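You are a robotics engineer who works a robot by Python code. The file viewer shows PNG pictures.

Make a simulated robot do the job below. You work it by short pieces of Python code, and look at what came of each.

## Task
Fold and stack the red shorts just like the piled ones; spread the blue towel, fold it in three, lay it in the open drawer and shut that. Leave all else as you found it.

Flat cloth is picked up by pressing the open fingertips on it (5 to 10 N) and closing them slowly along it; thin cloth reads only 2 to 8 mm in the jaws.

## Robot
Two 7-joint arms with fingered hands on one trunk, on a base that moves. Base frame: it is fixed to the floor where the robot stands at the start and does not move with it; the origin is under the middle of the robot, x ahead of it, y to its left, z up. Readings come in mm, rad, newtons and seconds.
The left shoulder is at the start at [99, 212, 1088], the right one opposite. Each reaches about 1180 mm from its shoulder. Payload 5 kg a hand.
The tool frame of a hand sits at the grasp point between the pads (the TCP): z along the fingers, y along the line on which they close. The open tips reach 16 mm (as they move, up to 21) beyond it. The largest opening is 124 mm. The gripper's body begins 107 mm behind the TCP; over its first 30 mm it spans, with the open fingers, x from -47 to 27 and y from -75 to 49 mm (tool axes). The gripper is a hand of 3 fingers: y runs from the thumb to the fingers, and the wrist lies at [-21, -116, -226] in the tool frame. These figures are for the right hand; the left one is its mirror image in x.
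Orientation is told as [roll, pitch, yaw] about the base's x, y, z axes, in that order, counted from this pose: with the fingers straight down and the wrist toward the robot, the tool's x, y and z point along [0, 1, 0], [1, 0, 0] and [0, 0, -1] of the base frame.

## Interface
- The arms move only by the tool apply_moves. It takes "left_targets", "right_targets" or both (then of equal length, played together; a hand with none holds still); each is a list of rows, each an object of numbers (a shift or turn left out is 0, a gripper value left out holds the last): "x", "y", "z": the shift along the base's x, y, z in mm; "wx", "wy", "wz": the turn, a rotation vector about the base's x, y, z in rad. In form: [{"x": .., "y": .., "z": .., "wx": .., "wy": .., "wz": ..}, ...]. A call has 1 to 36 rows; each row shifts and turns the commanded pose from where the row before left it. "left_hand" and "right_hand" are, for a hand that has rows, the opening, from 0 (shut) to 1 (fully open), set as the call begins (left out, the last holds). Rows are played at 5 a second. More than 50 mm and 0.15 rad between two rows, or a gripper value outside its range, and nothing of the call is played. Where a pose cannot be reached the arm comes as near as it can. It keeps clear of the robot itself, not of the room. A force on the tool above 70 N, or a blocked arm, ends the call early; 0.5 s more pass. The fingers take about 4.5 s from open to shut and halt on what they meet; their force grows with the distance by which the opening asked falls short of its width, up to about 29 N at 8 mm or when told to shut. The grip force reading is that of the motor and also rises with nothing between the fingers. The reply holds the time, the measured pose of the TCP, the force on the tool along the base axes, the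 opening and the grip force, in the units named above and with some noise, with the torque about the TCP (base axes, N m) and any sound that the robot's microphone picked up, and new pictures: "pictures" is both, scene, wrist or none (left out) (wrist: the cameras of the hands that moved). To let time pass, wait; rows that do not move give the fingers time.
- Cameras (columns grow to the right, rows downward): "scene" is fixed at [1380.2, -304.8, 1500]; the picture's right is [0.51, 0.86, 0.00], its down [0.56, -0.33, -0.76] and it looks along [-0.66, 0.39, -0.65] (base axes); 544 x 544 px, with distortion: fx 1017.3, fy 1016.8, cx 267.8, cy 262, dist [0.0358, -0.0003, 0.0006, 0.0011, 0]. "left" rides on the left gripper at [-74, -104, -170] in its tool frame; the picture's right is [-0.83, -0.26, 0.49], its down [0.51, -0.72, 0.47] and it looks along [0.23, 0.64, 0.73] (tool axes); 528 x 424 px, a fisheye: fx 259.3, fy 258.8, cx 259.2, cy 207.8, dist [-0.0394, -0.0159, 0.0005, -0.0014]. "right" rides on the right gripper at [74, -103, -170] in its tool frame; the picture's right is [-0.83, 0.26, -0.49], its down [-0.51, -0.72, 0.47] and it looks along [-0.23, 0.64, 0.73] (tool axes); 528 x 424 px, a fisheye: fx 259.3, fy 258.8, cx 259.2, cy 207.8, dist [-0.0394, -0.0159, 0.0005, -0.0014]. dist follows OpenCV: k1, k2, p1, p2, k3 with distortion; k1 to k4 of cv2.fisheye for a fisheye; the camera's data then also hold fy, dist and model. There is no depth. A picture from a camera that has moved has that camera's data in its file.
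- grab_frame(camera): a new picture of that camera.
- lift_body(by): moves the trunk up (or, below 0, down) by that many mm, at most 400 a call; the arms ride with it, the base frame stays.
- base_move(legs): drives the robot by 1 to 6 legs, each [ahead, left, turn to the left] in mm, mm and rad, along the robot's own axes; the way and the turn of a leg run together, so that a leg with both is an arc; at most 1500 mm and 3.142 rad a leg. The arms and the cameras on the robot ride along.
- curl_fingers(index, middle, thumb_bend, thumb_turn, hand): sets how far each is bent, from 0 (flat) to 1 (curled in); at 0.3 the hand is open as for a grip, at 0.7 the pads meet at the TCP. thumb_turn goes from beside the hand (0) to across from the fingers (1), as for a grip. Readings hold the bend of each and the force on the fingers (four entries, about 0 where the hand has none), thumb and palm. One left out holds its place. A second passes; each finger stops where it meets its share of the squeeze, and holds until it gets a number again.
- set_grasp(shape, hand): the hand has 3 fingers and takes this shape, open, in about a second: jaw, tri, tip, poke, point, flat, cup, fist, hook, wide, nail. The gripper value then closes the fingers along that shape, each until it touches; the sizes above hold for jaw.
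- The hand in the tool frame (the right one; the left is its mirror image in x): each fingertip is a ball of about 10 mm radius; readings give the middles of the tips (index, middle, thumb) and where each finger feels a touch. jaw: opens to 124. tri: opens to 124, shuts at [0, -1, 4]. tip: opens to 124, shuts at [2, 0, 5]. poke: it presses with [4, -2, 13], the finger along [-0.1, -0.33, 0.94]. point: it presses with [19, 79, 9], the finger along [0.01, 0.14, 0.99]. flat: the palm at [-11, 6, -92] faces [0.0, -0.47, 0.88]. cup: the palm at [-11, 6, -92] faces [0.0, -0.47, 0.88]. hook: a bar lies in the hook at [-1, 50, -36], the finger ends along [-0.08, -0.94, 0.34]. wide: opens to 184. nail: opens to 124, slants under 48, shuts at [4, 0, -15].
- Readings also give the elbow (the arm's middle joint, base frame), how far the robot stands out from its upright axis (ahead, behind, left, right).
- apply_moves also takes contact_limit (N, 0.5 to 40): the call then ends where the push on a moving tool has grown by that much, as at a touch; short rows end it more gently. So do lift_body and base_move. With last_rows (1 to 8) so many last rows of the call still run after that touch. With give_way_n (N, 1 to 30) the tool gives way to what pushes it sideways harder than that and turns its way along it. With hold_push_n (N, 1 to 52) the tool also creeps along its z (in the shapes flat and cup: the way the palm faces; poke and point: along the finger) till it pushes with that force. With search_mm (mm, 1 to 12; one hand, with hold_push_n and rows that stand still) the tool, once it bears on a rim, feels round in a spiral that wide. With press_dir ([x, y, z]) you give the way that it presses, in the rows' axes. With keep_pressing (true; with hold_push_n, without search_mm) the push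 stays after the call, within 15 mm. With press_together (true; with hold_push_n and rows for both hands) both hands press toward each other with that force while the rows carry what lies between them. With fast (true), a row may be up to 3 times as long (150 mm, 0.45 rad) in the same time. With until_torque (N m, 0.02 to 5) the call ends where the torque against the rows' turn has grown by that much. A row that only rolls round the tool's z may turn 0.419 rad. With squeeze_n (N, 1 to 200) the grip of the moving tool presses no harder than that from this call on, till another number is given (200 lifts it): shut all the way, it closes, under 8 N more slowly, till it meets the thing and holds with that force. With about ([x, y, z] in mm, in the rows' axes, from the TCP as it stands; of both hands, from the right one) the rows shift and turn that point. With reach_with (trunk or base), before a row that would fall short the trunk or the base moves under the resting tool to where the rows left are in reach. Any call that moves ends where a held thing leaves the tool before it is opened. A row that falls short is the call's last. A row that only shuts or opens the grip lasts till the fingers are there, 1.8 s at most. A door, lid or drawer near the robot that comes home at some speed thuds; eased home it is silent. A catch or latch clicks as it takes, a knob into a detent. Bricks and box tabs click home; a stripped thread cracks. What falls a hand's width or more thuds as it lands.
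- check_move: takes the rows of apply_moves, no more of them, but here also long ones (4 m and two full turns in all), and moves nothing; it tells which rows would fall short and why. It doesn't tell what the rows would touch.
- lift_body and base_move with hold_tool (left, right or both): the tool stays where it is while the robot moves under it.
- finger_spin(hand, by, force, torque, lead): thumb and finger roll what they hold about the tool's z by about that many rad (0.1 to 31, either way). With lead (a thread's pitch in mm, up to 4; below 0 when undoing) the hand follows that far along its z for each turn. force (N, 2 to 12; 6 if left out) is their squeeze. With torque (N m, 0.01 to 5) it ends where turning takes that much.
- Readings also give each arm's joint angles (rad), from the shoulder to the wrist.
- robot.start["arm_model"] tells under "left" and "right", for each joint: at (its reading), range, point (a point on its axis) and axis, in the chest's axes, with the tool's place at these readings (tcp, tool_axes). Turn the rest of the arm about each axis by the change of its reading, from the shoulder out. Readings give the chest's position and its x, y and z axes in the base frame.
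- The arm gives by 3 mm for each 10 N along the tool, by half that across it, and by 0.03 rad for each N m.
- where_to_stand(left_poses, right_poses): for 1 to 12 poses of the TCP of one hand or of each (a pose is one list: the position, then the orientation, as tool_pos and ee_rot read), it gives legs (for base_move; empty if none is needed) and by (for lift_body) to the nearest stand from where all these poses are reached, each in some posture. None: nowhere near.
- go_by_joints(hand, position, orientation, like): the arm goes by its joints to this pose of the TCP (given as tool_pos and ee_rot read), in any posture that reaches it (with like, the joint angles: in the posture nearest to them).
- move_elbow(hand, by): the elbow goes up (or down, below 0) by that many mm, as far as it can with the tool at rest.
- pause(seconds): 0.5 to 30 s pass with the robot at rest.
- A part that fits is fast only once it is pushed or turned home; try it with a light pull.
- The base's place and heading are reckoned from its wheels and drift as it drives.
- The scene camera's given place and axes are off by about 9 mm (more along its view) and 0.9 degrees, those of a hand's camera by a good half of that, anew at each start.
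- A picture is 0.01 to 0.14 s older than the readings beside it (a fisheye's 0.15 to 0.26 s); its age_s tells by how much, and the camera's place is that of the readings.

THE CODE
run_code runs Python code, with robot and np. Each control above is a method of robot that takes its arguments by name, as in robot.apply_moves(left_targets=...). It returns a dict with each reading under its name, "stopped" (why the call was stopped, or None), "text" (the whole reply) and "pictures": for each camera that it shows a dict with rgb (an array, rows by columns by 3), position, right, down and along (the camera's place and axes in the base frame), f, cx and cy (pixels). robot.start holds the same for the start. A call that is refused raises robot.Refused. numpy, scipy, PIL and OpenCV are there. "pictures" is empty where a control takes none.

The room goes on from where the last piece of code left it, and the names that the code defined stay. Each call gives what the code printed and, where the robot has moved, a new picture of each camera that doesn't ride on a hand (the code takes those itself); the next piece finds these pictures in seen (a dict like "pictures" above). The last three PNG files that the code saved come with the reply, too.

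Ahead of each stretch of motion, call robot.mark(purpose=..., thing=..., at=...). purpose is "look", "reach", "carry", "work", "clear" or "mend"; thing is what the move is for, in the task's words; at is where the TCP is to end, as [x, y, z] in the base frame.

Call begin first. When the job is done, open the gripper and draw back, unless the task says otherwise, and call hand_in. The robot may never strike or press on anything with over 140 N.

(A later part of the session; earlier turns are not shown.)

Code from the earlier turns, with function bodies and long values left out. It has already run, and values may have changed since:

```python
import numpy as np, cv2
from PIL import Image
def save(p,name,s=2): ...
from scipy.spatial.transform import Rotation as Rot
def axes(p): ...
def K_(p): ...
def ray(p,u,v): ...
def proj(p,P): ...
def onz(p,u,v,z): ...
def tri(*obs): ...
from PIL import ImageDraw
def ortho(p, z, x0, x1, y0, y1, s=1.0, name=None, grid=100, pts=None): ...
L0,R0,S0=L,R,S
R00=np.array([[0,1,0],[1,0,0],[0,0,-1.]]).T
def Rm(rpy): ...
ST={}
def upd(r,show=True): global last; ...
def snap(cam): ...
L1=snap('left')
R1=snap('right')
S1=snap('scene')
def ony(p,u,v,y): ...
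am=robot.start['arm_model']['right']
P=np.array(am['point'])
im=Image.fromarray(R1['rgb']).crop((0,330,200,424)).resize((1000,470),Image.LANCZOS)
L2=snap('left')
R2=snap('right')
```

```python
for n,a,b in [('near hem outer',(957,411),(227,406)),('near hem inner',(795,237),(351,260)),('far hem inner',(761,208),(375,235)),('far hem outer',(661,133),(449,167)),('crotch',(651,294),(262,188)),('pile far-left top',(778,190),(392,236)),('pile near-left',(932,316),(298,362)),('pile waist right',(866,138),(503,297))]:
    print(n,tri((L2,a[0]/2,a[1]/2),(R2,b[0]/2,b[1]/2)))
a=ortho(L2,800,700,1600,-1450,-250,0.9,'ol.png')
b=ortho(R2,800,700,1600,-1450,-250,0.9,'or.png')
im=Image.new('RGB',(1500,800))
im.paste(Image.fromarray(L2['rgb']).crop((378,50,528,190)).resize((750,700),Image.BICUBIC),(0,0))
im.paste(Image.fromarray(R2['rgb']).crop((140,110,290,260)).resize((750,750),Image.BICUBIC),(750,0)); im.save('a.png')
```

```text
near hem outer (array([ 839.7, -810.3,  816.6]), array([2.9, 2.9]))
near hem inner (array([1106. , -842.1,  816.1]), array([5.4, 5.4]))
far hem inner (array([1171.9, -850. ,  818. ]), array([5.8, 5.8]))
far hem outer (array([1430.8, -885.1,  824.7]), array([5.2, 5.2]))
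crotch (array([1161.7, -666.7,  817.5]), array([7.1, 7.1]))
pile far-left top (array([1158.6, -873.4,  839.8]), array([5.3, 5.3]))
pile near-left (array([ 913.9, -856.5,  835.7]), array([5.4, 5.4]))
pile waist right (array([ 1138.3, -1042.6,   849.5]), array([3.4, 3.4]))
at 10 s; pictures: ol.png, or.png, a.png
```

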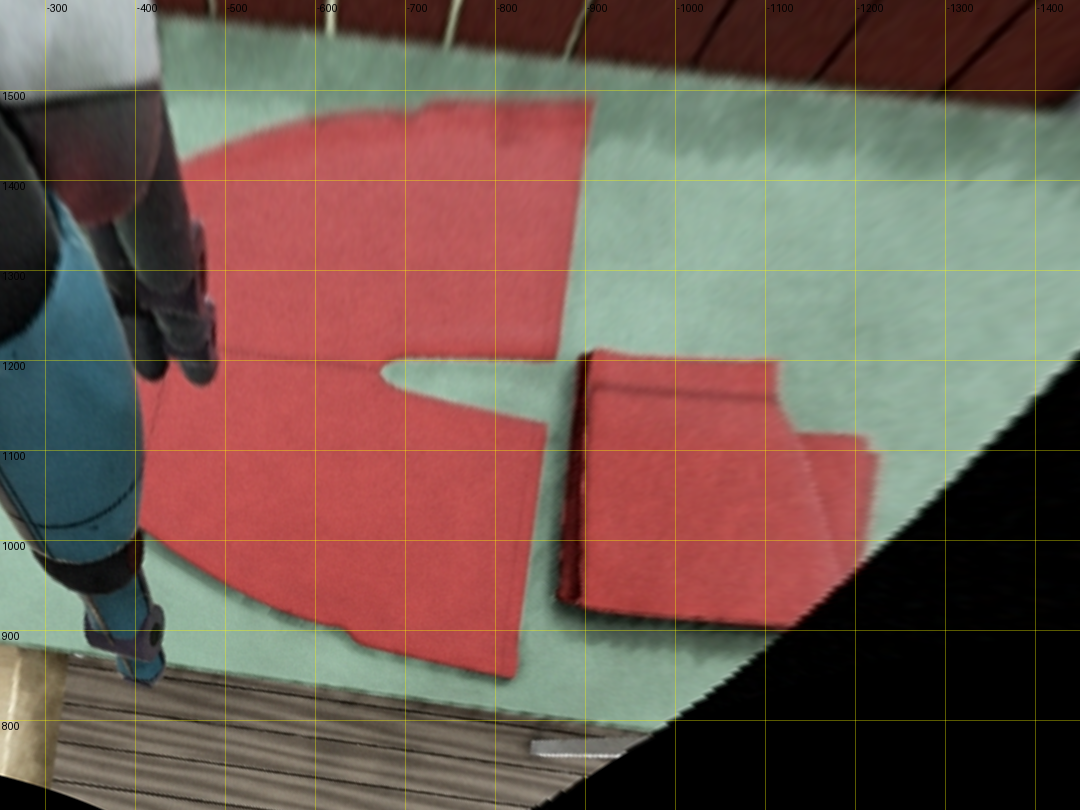

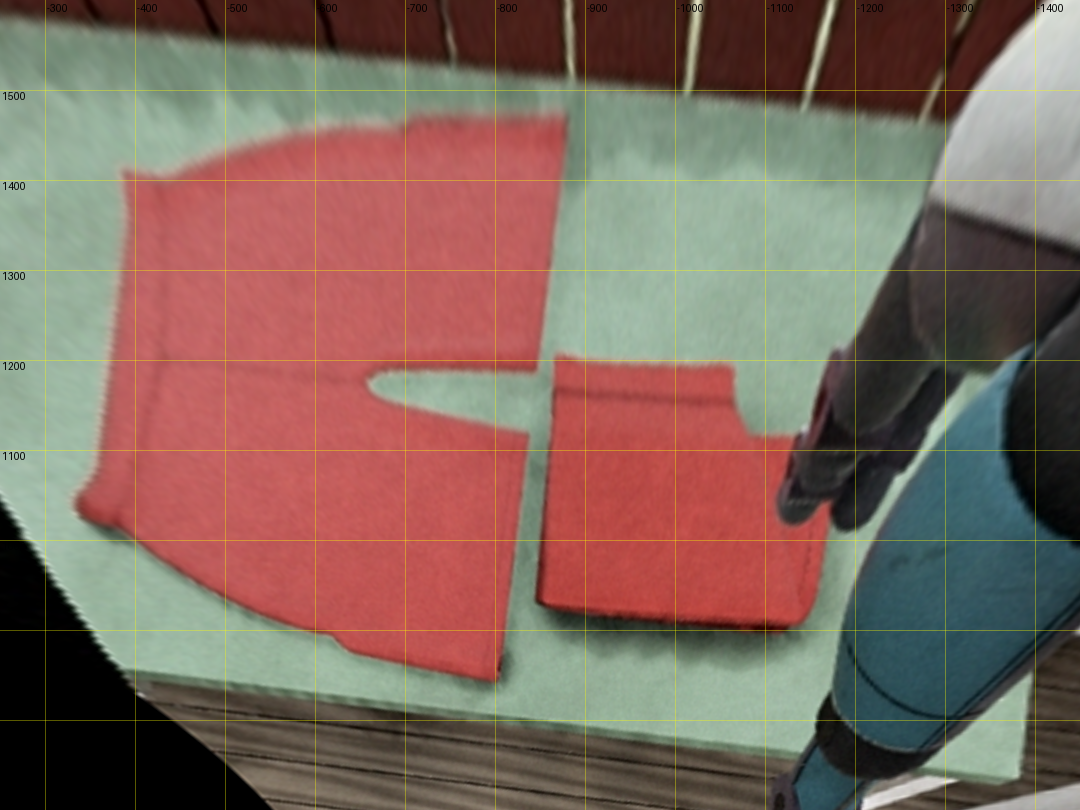

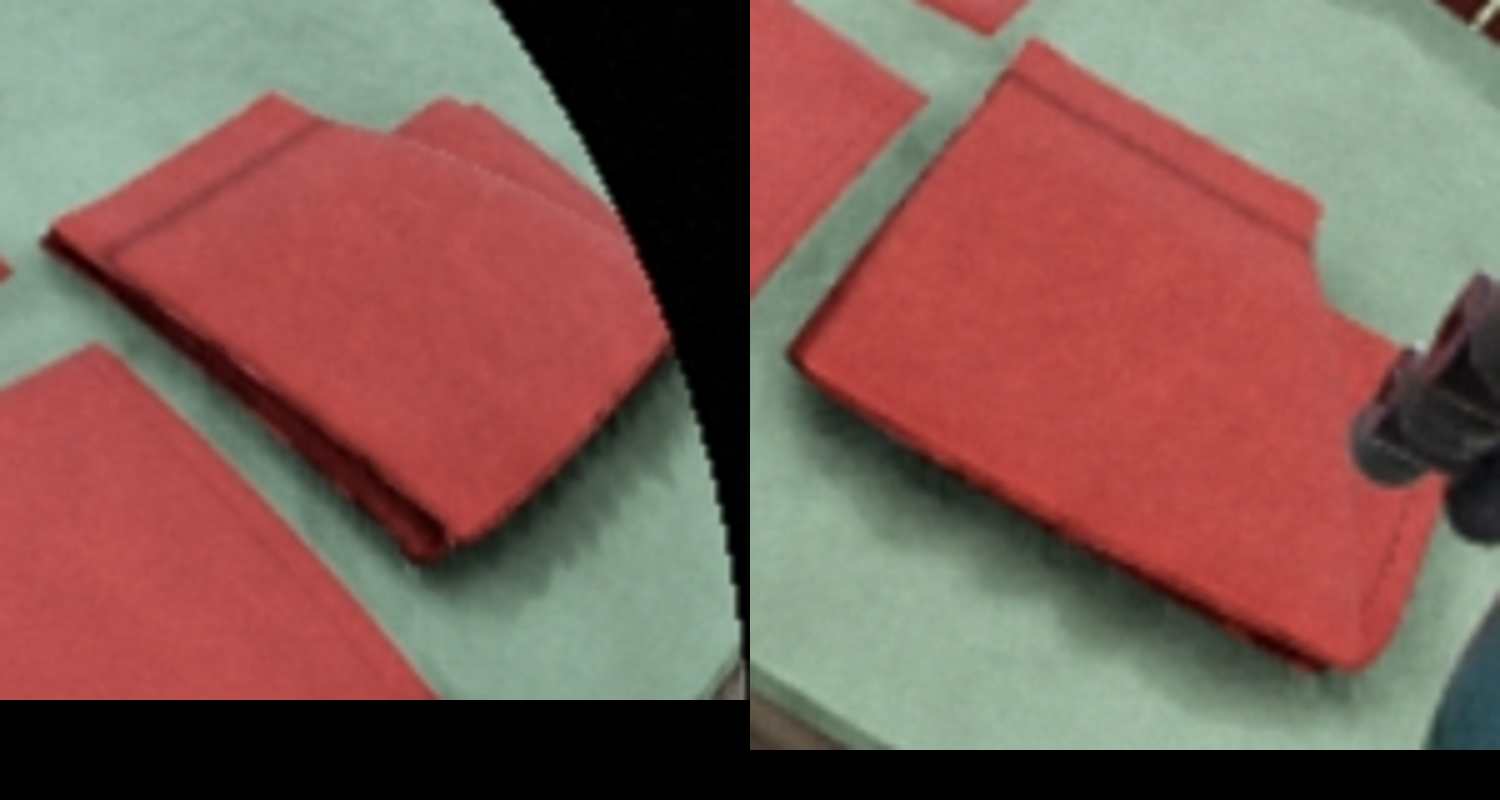

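```python
TH=-0.117
Rt=Rm([0,0,TH])
def T2B(a,b,z): return Rt@np.array([a,b,z],float)
def B2T(P): return Rt.T@np.array(P,float)
def pose(h): return np.array(ST[h+'_tool_pos'],float), Rm(ST[h+'_ee_rot'])@R00
def tipsB(h):
    p,R=pose(h); return np.array([p+R@np.array(t) for t in ST[h+'_fingertips']])
def overlay(p,h,box,s=6):
    im=Image.fromarray(p['rgb']).crop(box).resize(((box[2]-box[0])*s,(box[3]-box[1])*s),Image.BICUBIC); d=ImageDraw.Draw(im)
    for t in tipsB(h):
        uv=proj(p,t); r=10/np.linalg.norm(t-p['position'])*p['f']*s
        c=(uv-np.array(box[:2])+.5)*s; d.ellipse([c[0]-r,c[1]-r,c[0]+r,c[1]+r],outline=(255,255,0))
    return im
im=Image.new('RGB',(1200,1100)); im.paste(overlay(L2,'left',(200,150,320,370),5),(0,0)); im.paste(overlay(R2,'right',(208,150,328,370),5),(600,0)); im.save('a.png')
def orthoT(p,z,a0,a1,b0,b1,s=1.0,name=None,grid=100,pts=None,polys=None):
    q=dict(p); q['position']=B2T(p['position'])
    for k in('right','down','along'): q[k]=B2T(p[k])
    img=ortho(q,z,a0,a1,b0,b1,s,name,grid,pts)
    if polys and name:
        im=Image.open(name); d=ImageDraw.Draw(im)
        for P in polys: d.line([((b1-v[1])*s,(a1-v[0])*s) for v in list(P)+[P[0]]],fill=(0,255,255),width=1)
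        im.save(name)
    return img
orthoT(L2,838,950,1350,-1100,-650,2,'ol.png',50);orthoT(R2,838,950,1350,-1100,-650,2,'or.png',50);
```

```text
at 10 s; pictures: a.png, ol.png, or.png
```

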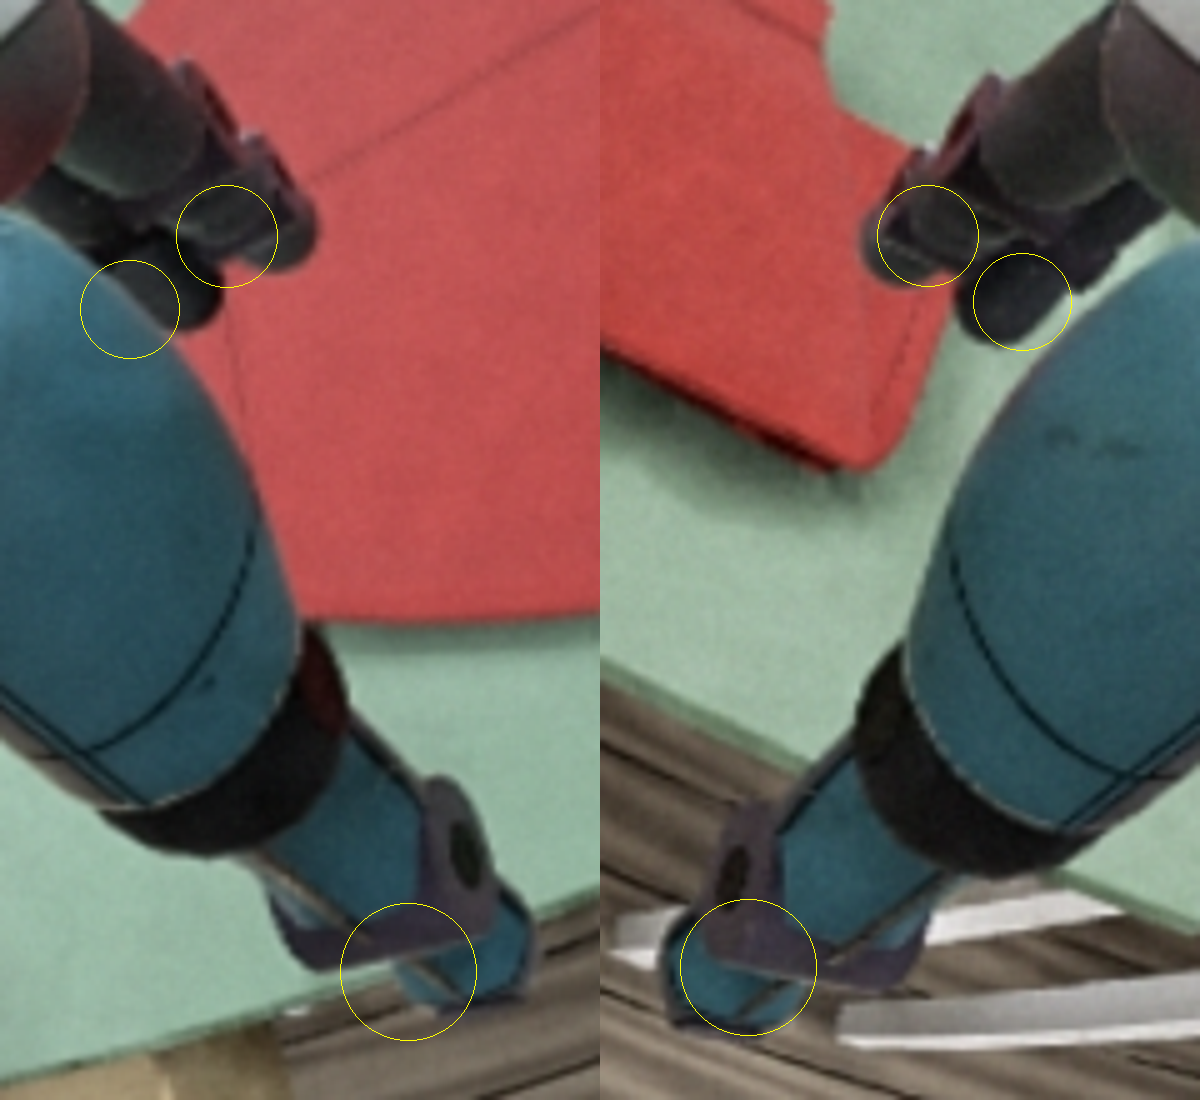

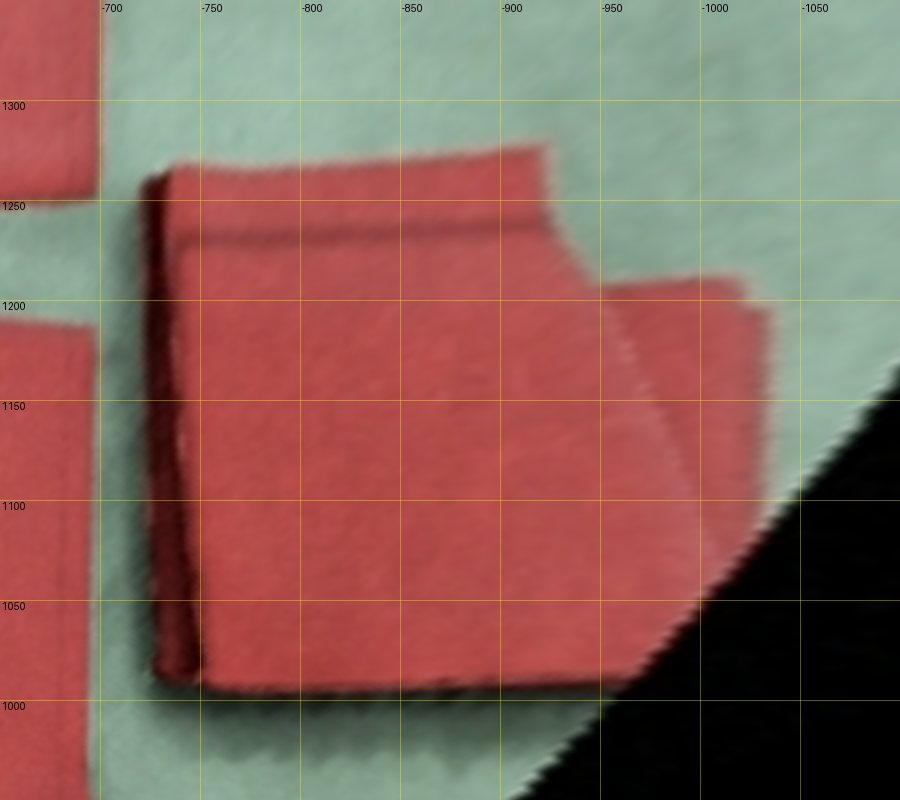

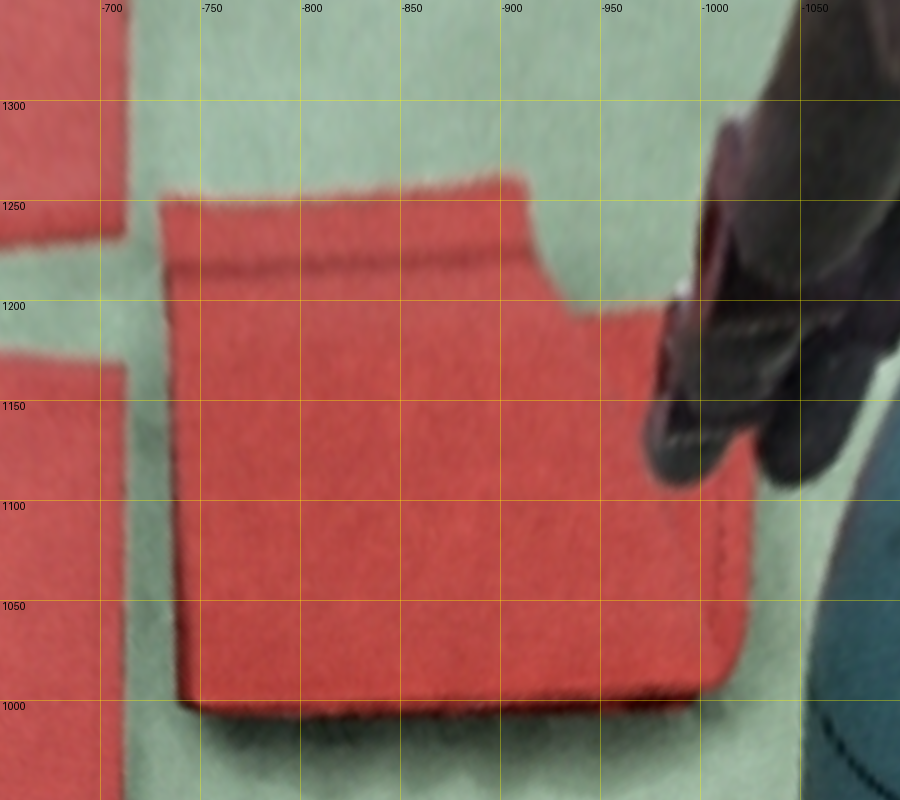

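```python
VIEWS={}
def shot(name,cam):
    p=snap(cam); 
    if cam!='scene':
        p['tool']=pose(cam); p['cam']=cam; p['tips']=np.array(ST[cam+'_fingertips'])
    VIEWS[name]=p; return p
for n,c,p in(('L2','left',L2),('R2','right',R2)):
    p['tool']=pose(c);p['cam']=c;VIEWS[n]=p
robot.mark(purpose='reach',thing='red shorts',at=list(T2B(1330,-240,1058).round()))
r=upd(robot.base_move(legs=[[405,150,-0.004]])); print(ST['robot x, y, heading'],ST['stands out'])
L3=shot('L3','left');R3=shot('R3','right');save(L3,'l.png');save(R3,'r.png')
```

```text
t 12.9 stopped: None
  left [1306.5, -399.6, 1058.6] [-0.004, -0.005, -0.126] F [0.4, 0.0, 0.0] gap 123.5 grip 0.0 elb [892.0, -143.0, 1043.9]
  right [1124.8, -906.2, 1100.2] [-0.009, -0.009, -0.127] F [0.0, 0.1, 0.2] gap 123.7 grip 0.0 elb [708.0, -1212.9, 1200.1]
[518.1, -575.0, -0.122] [860.0, 260.0, 570.0, 700.0]
at 13 s; pictures: scene, l.png, r.png
```

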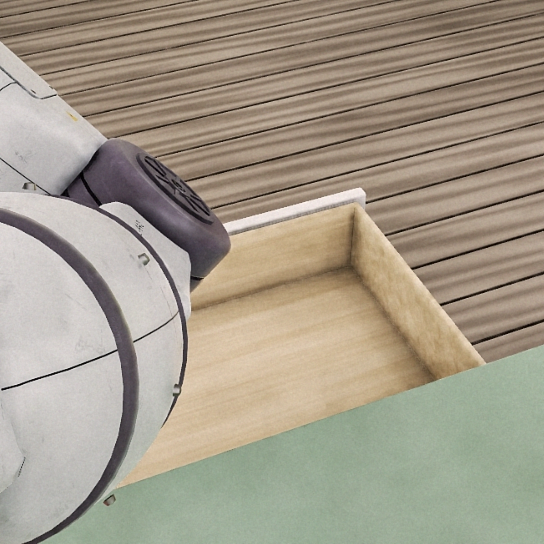

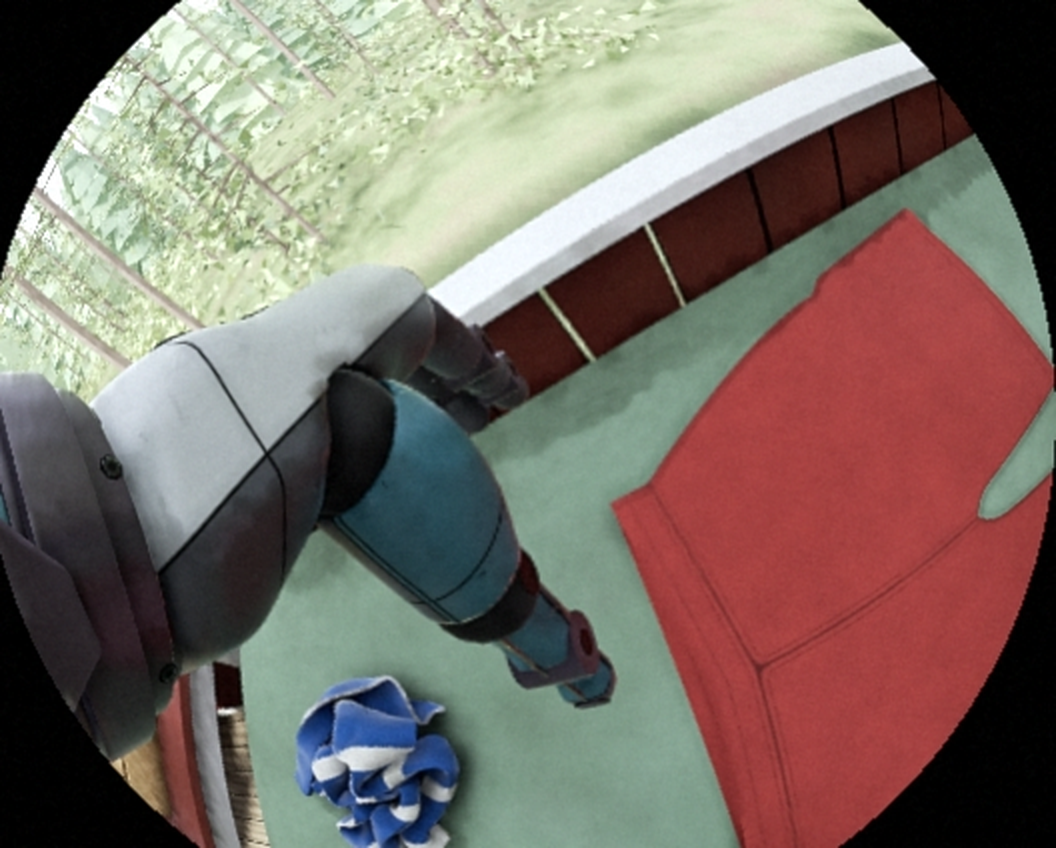

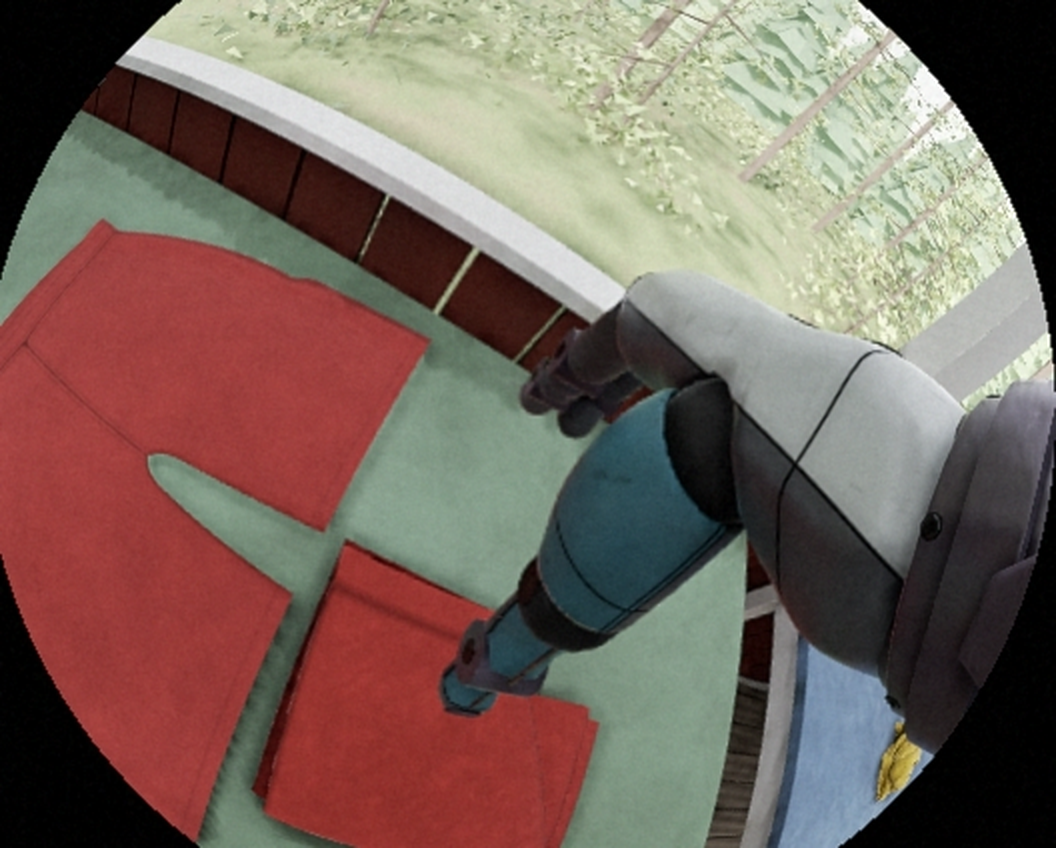

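```python
from scipy.optimize import least_squares
def mount(p):
    t,R=p['tool']; return R.T@(p['position']-t), R.T@axes(p).T
M0={'left':mount(L3),'right':mount(R3)}
for n,c,p in(('L0','left',L0),('R0','right',R0),('L1','left',L1),('R1','right',R1)):
    mp,mR=M0[c]; R=axes(p).T@mR.T; p['tool']=(p['position']-R@mp,R); p['cam']=c; VIEWS[n]=p
OBS={'FW':dict(L1=(791,61),R1=(602,254),R0=(679,170),R2=(222,87),L3=(611,503),R3=(102,219)),
'FH':dict(L2=(661,133),R2=(449,167),L3=(906,208),R3=(431,342)),
'FI':dict(L2=(761,208),R2=(375,235),R3=(324,531)),
'NI':dict(L2=(795,237),R2=(351,260),R3=(292,594)),
'CR':dict(L2=(651,294),R2=(262,188),L3=(979,515),R3=(148,458)),
'WS':dict(L3=(760,667),R3=(26,343),R2=(174,134)),
'NH':dict(L2=(957,411),R2=(227,406),R1=(753,620)),
'TNL':dict(L1=(563,458),R1=(130,188),R0=(147,48)),
'TFL':dict(L1=(489,162),R1=(395,75),L0=(424,82))}
# zoom sheet for checking picks
cells=[(k,v,uv) for k,o in OBS.items() for v,uv in o.items()]
W=8; im=Image.new('RGB',(W*160,((len(cells)+W-1)//W)*160)); d=ImageDraw.Draw(im)
for i,(k,v,uv) in enumerate(cells):
    u,w=(uv[0]-.5)/2,(uv[1]-.5)/2
    A=np.array([[8,0,80-8*u],[0,8,80-8*w]],float)
    im.paste(Image.fromarray(cv2.warpAffine(VIEWS[v]['rgb'],A,(160,160),flags=cv2.INTER_CUBIC)),(i%W*160,i//W*160))
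    cx,cy=i%W*160+80,i//W*160+80; d.ellipse([cx-2,cy-2,cx+2,cy+2],fill=(255,255,0)); d.text((cx-78,cy-78),k+' '+v,fill=(0,0,0))
im.save('a.png')
```

```text
at 13 s; pictures: a.png
```

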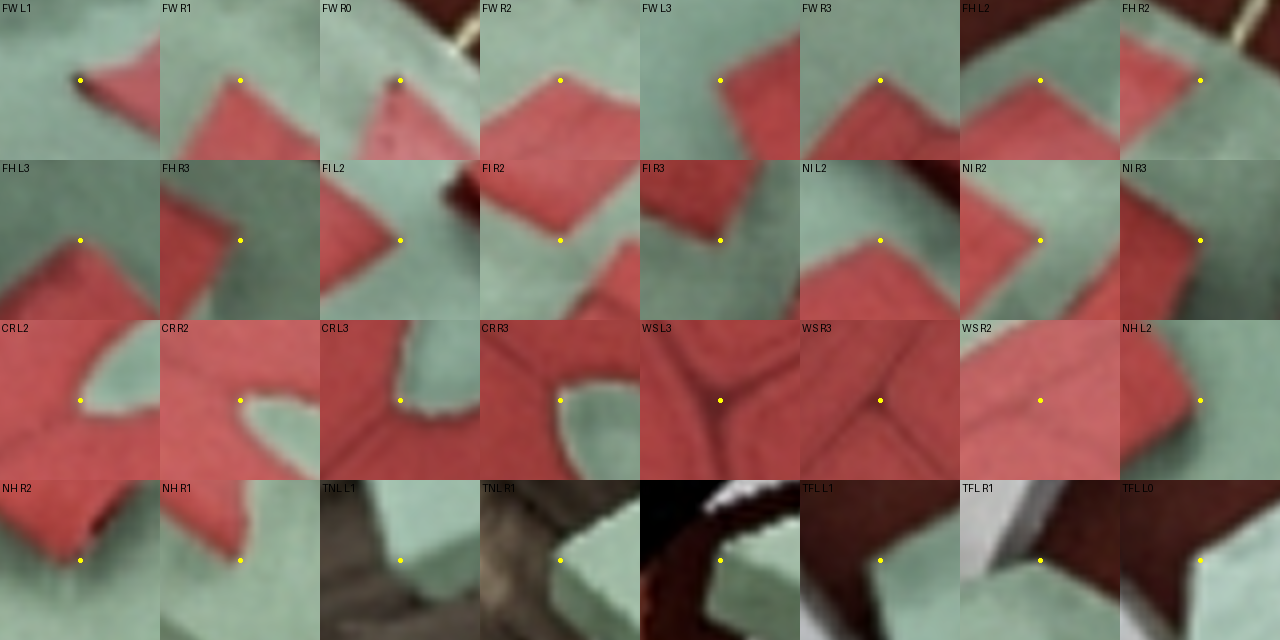

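```python
OBS['TNL']['R0']=(147,44); OBS['TNL']['R1']=(129,186); OBS['TFL']['L1']=(486,162);OBS['TFL']['L0']=(422,82);OBS['TNL']['L1']=(562,459)
OBS['NH']['R2']=(226,406);OBS['NH']['L2']=(956,411)
TIPS={'left':([[-9.4,71.5,3.6],[16.1,70.5,5.3],[-0.5,-71.9,2.5]],[(253.9,195.1),(235.5,207.1),(293.5,339.9)]),
      'right':([[8.6,71.9,3.9],[-16.2,72.2,5.5],[0,-72.2,1.4]],[(268.5,198.1),(287.1,209.9),(233.1,343.9)])}
def corr(p,c6,tool=None):
    t,R=tool if tool is not None else p['tool']; mp,mR=M0[p['cam']]
    A=R@Rot.from_rotvec(c6[3:]).as_matrix()@mR
    q=dict(p); q['position']=t+R@(mp+c6[:3]); q['right'],q['down'],q['along']=A.T
    return q
names=list(OBS); vn=['L0','R0','L1','R1','L2','R2','L3','R3']
def unpack(x):
    c={'left':x[:6],'right':x[6:12]}; zt=x[12]; to=x[13:16]; st=x[16:22].reshape(2,3); ve=x[22:70].reshape(8,6); P=x[70:].reshape(-1,3); return c,zt,to,st,ve,P
ctr={0:np.array([0,0,0.]),1:np.array([86,-677,0.])}
def resid(x):
    c,zt,to,st,ve,P=unpack(x); r=[]
    for h in c: r+=list(c[h][:3]/3.5)+list(c[h][3:]/0.008)
    r+=list(to/2.5)+list((st/np.array([6,6,.006])).ravel())+list((ve/np.array([2,2,2,.003,.003,.003])).ravel())
    V={}
    for i,v in enumerate(vn):
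        p=VIEWS[v]; t,R=p['tool']; t=t+ve[i,:3]; R=Rot.from_rotvec(ve[i,3:]).as_matrix()@R
        k={'0':0,'1':0,'2':1,'3':None}[v[1]]
        if k is not None:
            Q=Rm([0,0,st[k,2]]); t=Q@(t-ctr[k])+ctr[k]+np.array([st[k,0],st[k,1],0]); R=Q@R
        V[v]=corr(p,c[p['cam']],(t,R))
    for j,n in enumerate(names):
        for v,uv in OBS[n].items(): r+=list((proj(V[v],P[j])-(np.array(uv)-.5)/2)/0.6)
        r.append((P[j,2]-(zt if n[0]=='T' else zt+3))/1.5)
    for h,v in(('left','L3'),('right','R3')):
        q=corr(VIEWS[v],c[h],(np.zeros(3),np.eye(3)))
        for T_,uv in zip(*TIPS[h]): r+=list((proj(q,np.array(T_)+to*np.array([-1 if h=='left' else 1,1,1]))-uv)/1.5)
    return np.array(r)
x0=np.zeros(70+3*len(names)); x0[12]=810
for j,n in enumerate(names):
    v,uv=list(OBS[n].items())[-1]; x0[70+3*j:73+3*j]=onz(VIEWS[v],uv[0]/2,uv[1]/2,810)
sol=least_squares(resid,x0,x_scale='jac'); c,zt,to,st,ve,P=unpack(sol.x)
np.set_printoptions(suppress=True,precision=3,linewidth=150)
print(sol.cost,len(sol.fun),c,zt,to,st,sep='\n')
for n,q in zip(names,P): print(n,q.round(1),B2T(q).round(1))
CAL=c; ZT=zt
def shot(name,cam):
    p=snap(cam)
    if cam!='scene':
        p['tool']=pose(cam); p['cam']=cam; p['tips']=np.array(ST[cam+'_fingertips']); p=corr(p,CAL[cam])
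    VIEWS[name]=p; return p
for v in vn: VIEWS[v]=corr(VIEWS[v],CAL[VIEWS[v]['cam']])
orthoT(VIEWS['L3'],zt+3,900,1650,-1100,-100,1.1,'ol.png',50);orthoT(VIEWS['R3'],zt+3,900,1650,-1100,-100,1.1,'or.png',50);orthoT(VIEWS['R2'],zt+3,850,1650,-1100,-100,1.1,'or2.png',50);
```

```text
24.15485865219021
154
{'left': array([ 5.012,  0.137, -0.733,  0.002,  0.016, -0.005]), 'right': array([-2.037,  0.865, -2.169, -0.002,  0.007,  0.011])}
797.5863475955007
[ 0.531 -0.537  1.492]
[[ 2.196 -2.444 -0.001]
 [-1.643 -1.083 -0.   ]]
FW [1427.8 -395.4  801.9] [1464.2 -226.   801.9]
FH [1477.7 -892.8  800.8] [1571.8 -714.2  800.8]
FI [1197.1 -852.   799.8] [1288.3 -706.5  799.8]
NI [1126.4 -842.1  799.6] [1217.  -704.9  799.6]
CR [1188.  -660.1  799.8] [1257.  -516.9  799.8]
WS [1222.  -432.6  801.4] [1264.1 -287.   801.4]
NH [ 847.5 -806.7  801.4] [ 935.8 -702.3  801.4]
TNL [958.  313.  797.3] [914.9 422.7 797.3]
TFL [1682.7  221.1  797.4] [1645.3  416.   797.4]
at 13 s; pictures: ol.png, or.png, or2.png
```

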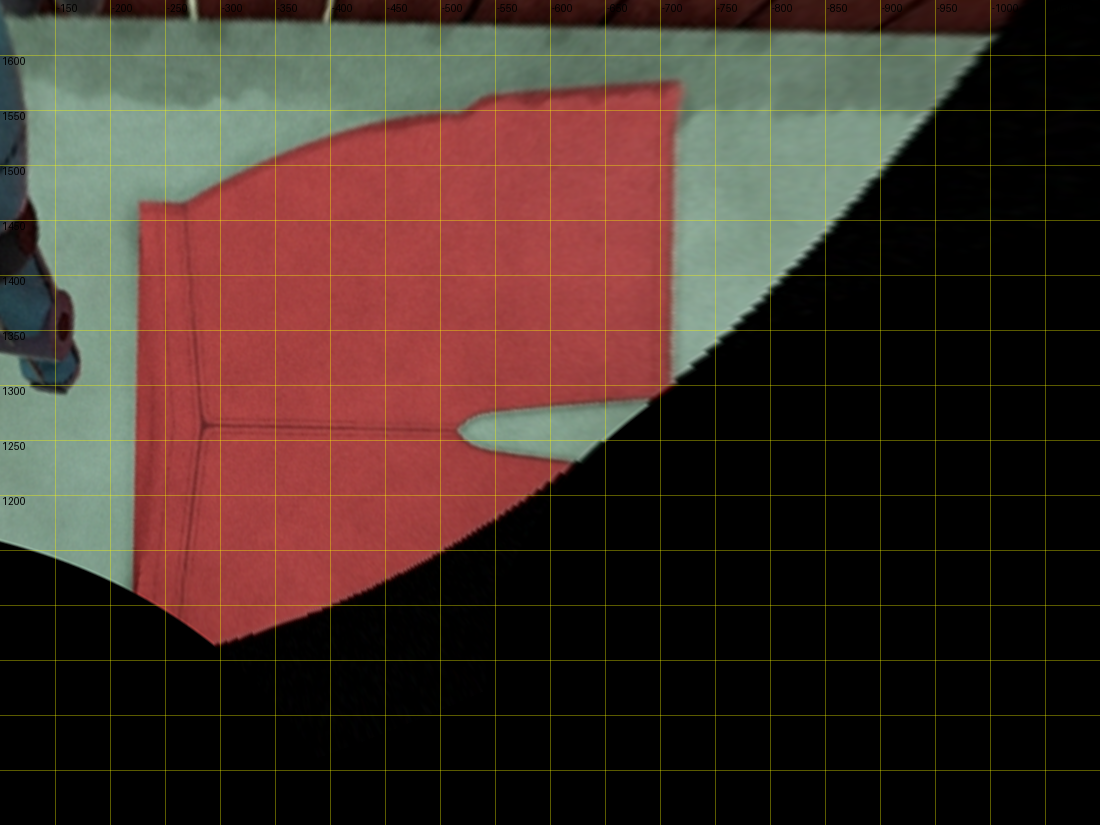

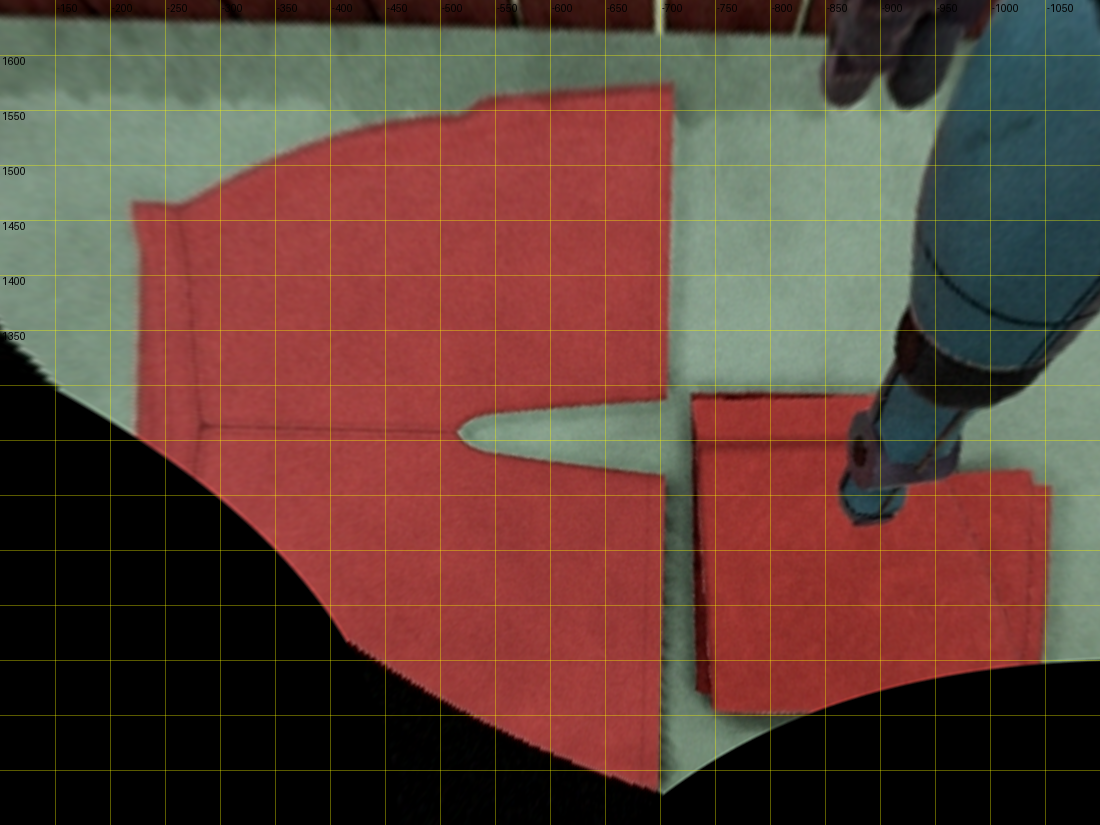

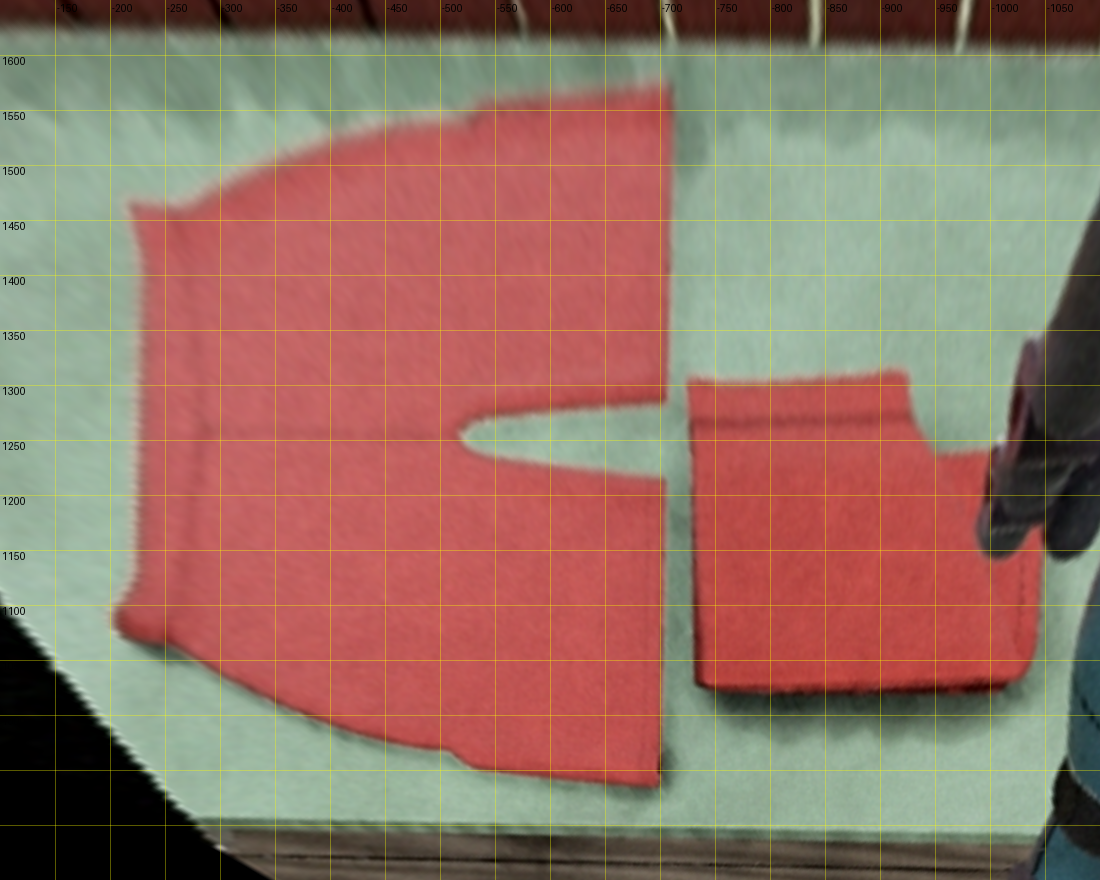

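```python
from scipy.spatial.transform import Slerp
from scipy.interpolate import PchipInterpolator, CubicSpline
def PT(a,b,z,yaw=0.,pitch=0.,roll=0.):
    # pose in the table frame; roll, pitch about the hand's own (yawed) horizontal axes
    return (T2B(a,b,z), Rm([roll,pitch,TH+yaw])@R00)
def rows_from(start,poses):
    p,R=start; out=[]
    for q,Q in poses:
        d=q-p; w=Rot.from_matrix(Q@R.T).as_rotvec()
        out.append(dict(x=float(d[0]),y=float(d[1]),z=float(d[2]),wx=float(w[0]),wy=float(w[1]),wz=float(w[2]))); p,R=q,Q
    return out
def dense(start,wps,N=400):
    ps=np.array([start[0]]+[w[0] for w in wps]); Rs=Rot.from_matrix([start[1]]+[w[1] for w in wps])
    seg=np.maximum(np.linalg.norm(np.diff(ps,axis=0),axis=1),[330*(Rs[i+1]*Rs[i].inv()).magnitude() for i in range(len(wps))])+1e-3
    return ps,Rs,seg
def plan(left=None,right=None,step=42.,n=None,ease=True,starts=None):
    W={h:w for h,w in(('left',left),('right',right)) if w}
    S={h:(starts[h] if starts else pose(h)) for h in W}
    D={h:dense(S[h],W[h]) for h in W}
    if len(set(len(w) for w in W.values()))==1:
        seg=np.max([D[h][2] for h in W],axis=0); KN={h:np.r_[0,np.cumsum(seg)]/seg.sum() for h in W}; Ltot=seg.sum()
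    else:
        KN={h:np.r_[0,np.cumsum(D[h][2])]/D[h][2].sum() for h in W}; Ltot=max(D[h][2].sum() for h in W)
    k=n or max(2,int(np.ceil(Ltot/step))+(2 if ease else 0))
    while True:
        v=np.ones(k)
        if ease and k>=4: v[0]=v[-1]=.4; v[1]=v[-2]=.8
        s=np.clip(np.cumsum(v)/v.sum(),0,1); out={}; ok=True
        for h in W:
            KN[h][-1]=1.
            P=PchipInterpolator(KN[h],D[h][0])(s); Q=Slerp(KN[h],D[h][1])(s).as_matrix()
            rows=rows_from(S[h],list(zip(P,Q))); out[h+'_targets']=rows
            for r in rows:
                if np.linalg.norm([r['x'],r['y'],r['z']])>49.5 or np.linalg.norm([r['wx'],r['wy'],r['wz']])>.148: ok=False
        if ok: return out
        k+=1
def cat(*pl):
    return {k:sum([p[k] for p in pl],[]) for k in pl[0]}
def run(pl,show=True,**kw):
    n=len(next(iter(pl.values())))
    for i in range(0,n,36):
        r=upd(robot.apply_moves(**{k:v[i:i+36] for k,v in pl.items()},**kw),False)
        if r['stopped']: break
    if show: state(); 
    if r['stopped']: print('STOPPED',r['stopped'])
    ex=[l for l in r['text'].split('\n') if not any(l.startswith(k+':') for k in r if k!='text') and l.strip()]
    if ex: print(ex)
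    return r
def state():
    print('t',ST['clock'],'chest',ST['chest position'])
    for h in('left','right'):
        e=np.array(ST[h+'_ee_rot'])-[0,0,TH]
        print(' ',h,'T',B2T(ST[h+'_tool_pos']).round(1),e.round(3),'F',ST[h+'_force'],'gap',ST[h+'_finger_gap'],'grip',ST[h+'_grip_force'],'ff',ST[h+'_finger forces'],'elb',B2T(ST[h+'_elbow']).round())
def check(pl):
    n=len(next(iter(pl.values())))
    if n>36:
        k=int(np.ceil(n/36)); q={}
        for key,rows in pl.items():
            q[key]=[]
            for i in range(0,n,k):
                d=np.zeros(3);R=Rot.identity()
                for r in rows[i:i+k]: d+=[r.get('x',0),r.get('y',0),r.get('z',0)]; R=Rot.from_rotvec([r.get('wx',0),r.get('wy',0),r.get('wz',0)])*R
                w=R.as_rotvec(); q[key].append(dict(x=d[0],y=d[1],z=d[2],wx=w[0],wy=w[1],wz=w[2]))
        pl=q
    print(n,'rows:',robot.check_move(**pl)['text'].split('\n')[0:-len(pl)])
Y=-0.025
gl=PT(1438,-252,820,Y); gr=PT(1544,-686,820,Y)
app=plan(left=[PT(1425,-250,900,Y),gl],right=[PT(1525,-688,900,Y),gr])
arc=plan(left=[PT(1380,-250,920,Y),PT(1265,-247,970,Y),PT(1170,-245,920,Y,-.2),PT(1100,-243,825,Y,-.3)],right=[PT(1440,-684,1000,Y),PT(1253,-680,1080,Y),PT(1070,-676,1000,Y,-.2),PT(965,-673,825,Y,-.3)],starts=dict(left=gl,right=gr))
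check(app);check(cat(app,arc))
```

```text
13 rows: ['every row is in reach']
35 rows: ['right hand would fall short: row 28, 29, 30, 31, 32, 33 (row 28: joint 4 at its end (1 is at the shoulder); short by 3.0 mm and 0.0 rad; another posture of the arm reaches the last pose; with reach_with the robot looks for a place from which the rows are in reach)']
at 13 s; pictures: scene
```

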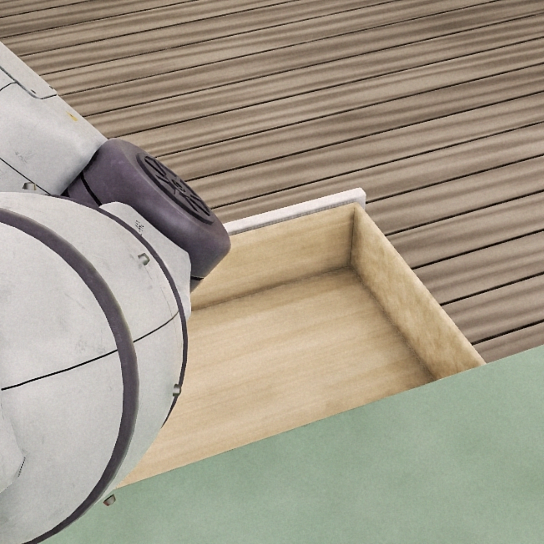

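```python
for pm,pe in((0,0),(0,-.15),(0,-.3),(.1,-.1)):
    arc=plan(left=[PT(1380,-250,920,Y),PT(1265,-247,970,Y),PT(1170,-245,920,Y,-.1),PT(1130,-245,880,Y,-.2),PT(1100,-243,825,Y,-.3)],right=[PT(1440,-684,1000,Y),PT(1253,-680,1080,Y),PT(1070,-676,1000,Y,pm),PT(995,-675,910,Y,pm),PT(965,-673,825,Y,pe)],starts=dict(left=gl,right=gr))
    print(pm,pe);check(cat(app,arc))
```

```text
0 0
35 rows: ['right hand would fall short: row 30, 31, 32 (row 30: joint 4 at its end (1 is at the shoulder); short by 38.0 mm and 0.0 rad; another posture of the arm reaches the last pose; with reach_with the robot looks for a place from which the rows are in reach)']
0 -0.15
35 rows: ['right hand would fall short: row 30, 31, 32, 33, 34 (row 30: joint 4 at its end (1 is at the shoulder); short by 38.0 mm and 0.0 rad; another posture of the arm reaches the last pose; with reach_with the robot looks for a place from which the rows are in reach)']
0 -0.3
35 rows: ['right hand would fall short: row 29, 30, 31, 32, 33, 34, 35 (row 29: joint 4 at its end (1 is at the shoulder); short by 6.0 mm and 0.0 rad; another posture of the arm reaches the last pose; with reach_with the robot looks for a place from which the rows are in reach)']
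0.1 -0.1
35 rows: ['right hand would fall short: row 31, 32, 33, 34 (row 31: joint 4 at its end (1 is at the shoulder); short by 42.0 mm and 0.0 rad; another posture of the arm reaches the last pose; with reach_with the robot looks for a place from which the rows are in reach)']
at 13 s; pictures: scene
```

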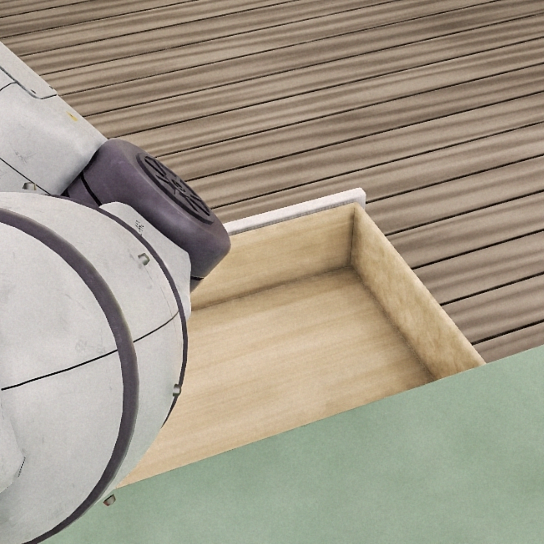

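```python
robot.mark(purpose='reach',thing='red shorts',at=list(T2B(1544,-686,820).round()))
app=plan(left=[PT(1428,-251,920,Y),PT(1438,-252,842,Y)],right=[PT(1525,-688,930,Y),PT(1544,-686,842,Y)])
r=run(app,left_hand=0.44,right_hand=0.44)
print(ST['left_fingertips'],ST['right_fingertips'])
for h in('left','right'): print(np.array([B2T(t) for t in tipsB(h)]).round(1))
L=shot('L4','left');R=shot('R4','right');save(L,'l.png');save(R,'r.png')
a=orthoT(L,801,1330,1620,-400,-150,2.4,'ol.png',50,pts=[B2T(t) for t in tipsB('left')]);b=orthoT(R,801,1330,1620,-790,-540,2.4,'or.png',50,pts=[B2T(t) for t in tipsB('right')])
def side(names,out):
    ims=[Image.open(n) for n in names]; im=Image.new('RGB',(sum(i.width for i in ims),max(i.height for i in ims))); x=0
    for i in ims: im.paste(i,(x,0)); x+=i.width
    im.save(out)
side(['ol.png','or.png'],'a.png'); save(L,'l.png');save(R,'r.png')
```

```text
t 16.1 chest [536.9, -575.4, 1338.0]
  left T [1438.1 -251.6  842. ] [-0.002  0.    -0.028] F [0.1, 0.1, 0.1] gap 53.9 grip 0.0 ff [0.0, 0.0, 0.0, 0.0, 0.0, 0.0] elb [ 904. -100.  999.]
  right T [1544.3 -685.7  842.5] [-0.004  0.    -0.026] F [0.2, 0.0, -0.1] gap 54.1 grip 0.0 ff [0.0, 0.0, 0.1, 0.0, 0.1, 0.0] elb [1019. -869. 1116.]
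[[-7.3, 35.3, 5.0], [15.2, 37.2, 5.3], [-0.3, -38.2, 4.4]] [[8.5, 37.2, 5.2], [-14.9, 37.0, 5.5], [0.3, -37.4, 2.8]]
[[1473.2 -259.9  837. ]
 [1475.7 -237.5  836.7]
 [1399.9 -250.9  837.6]]
[[1581.7 -678.2  837.3]
 [1580.9 -701.6  837.1]
 [1506.9 -684.5  839.7]]
at 16 s; pictures: scene, a.png, l.png, r.png
```

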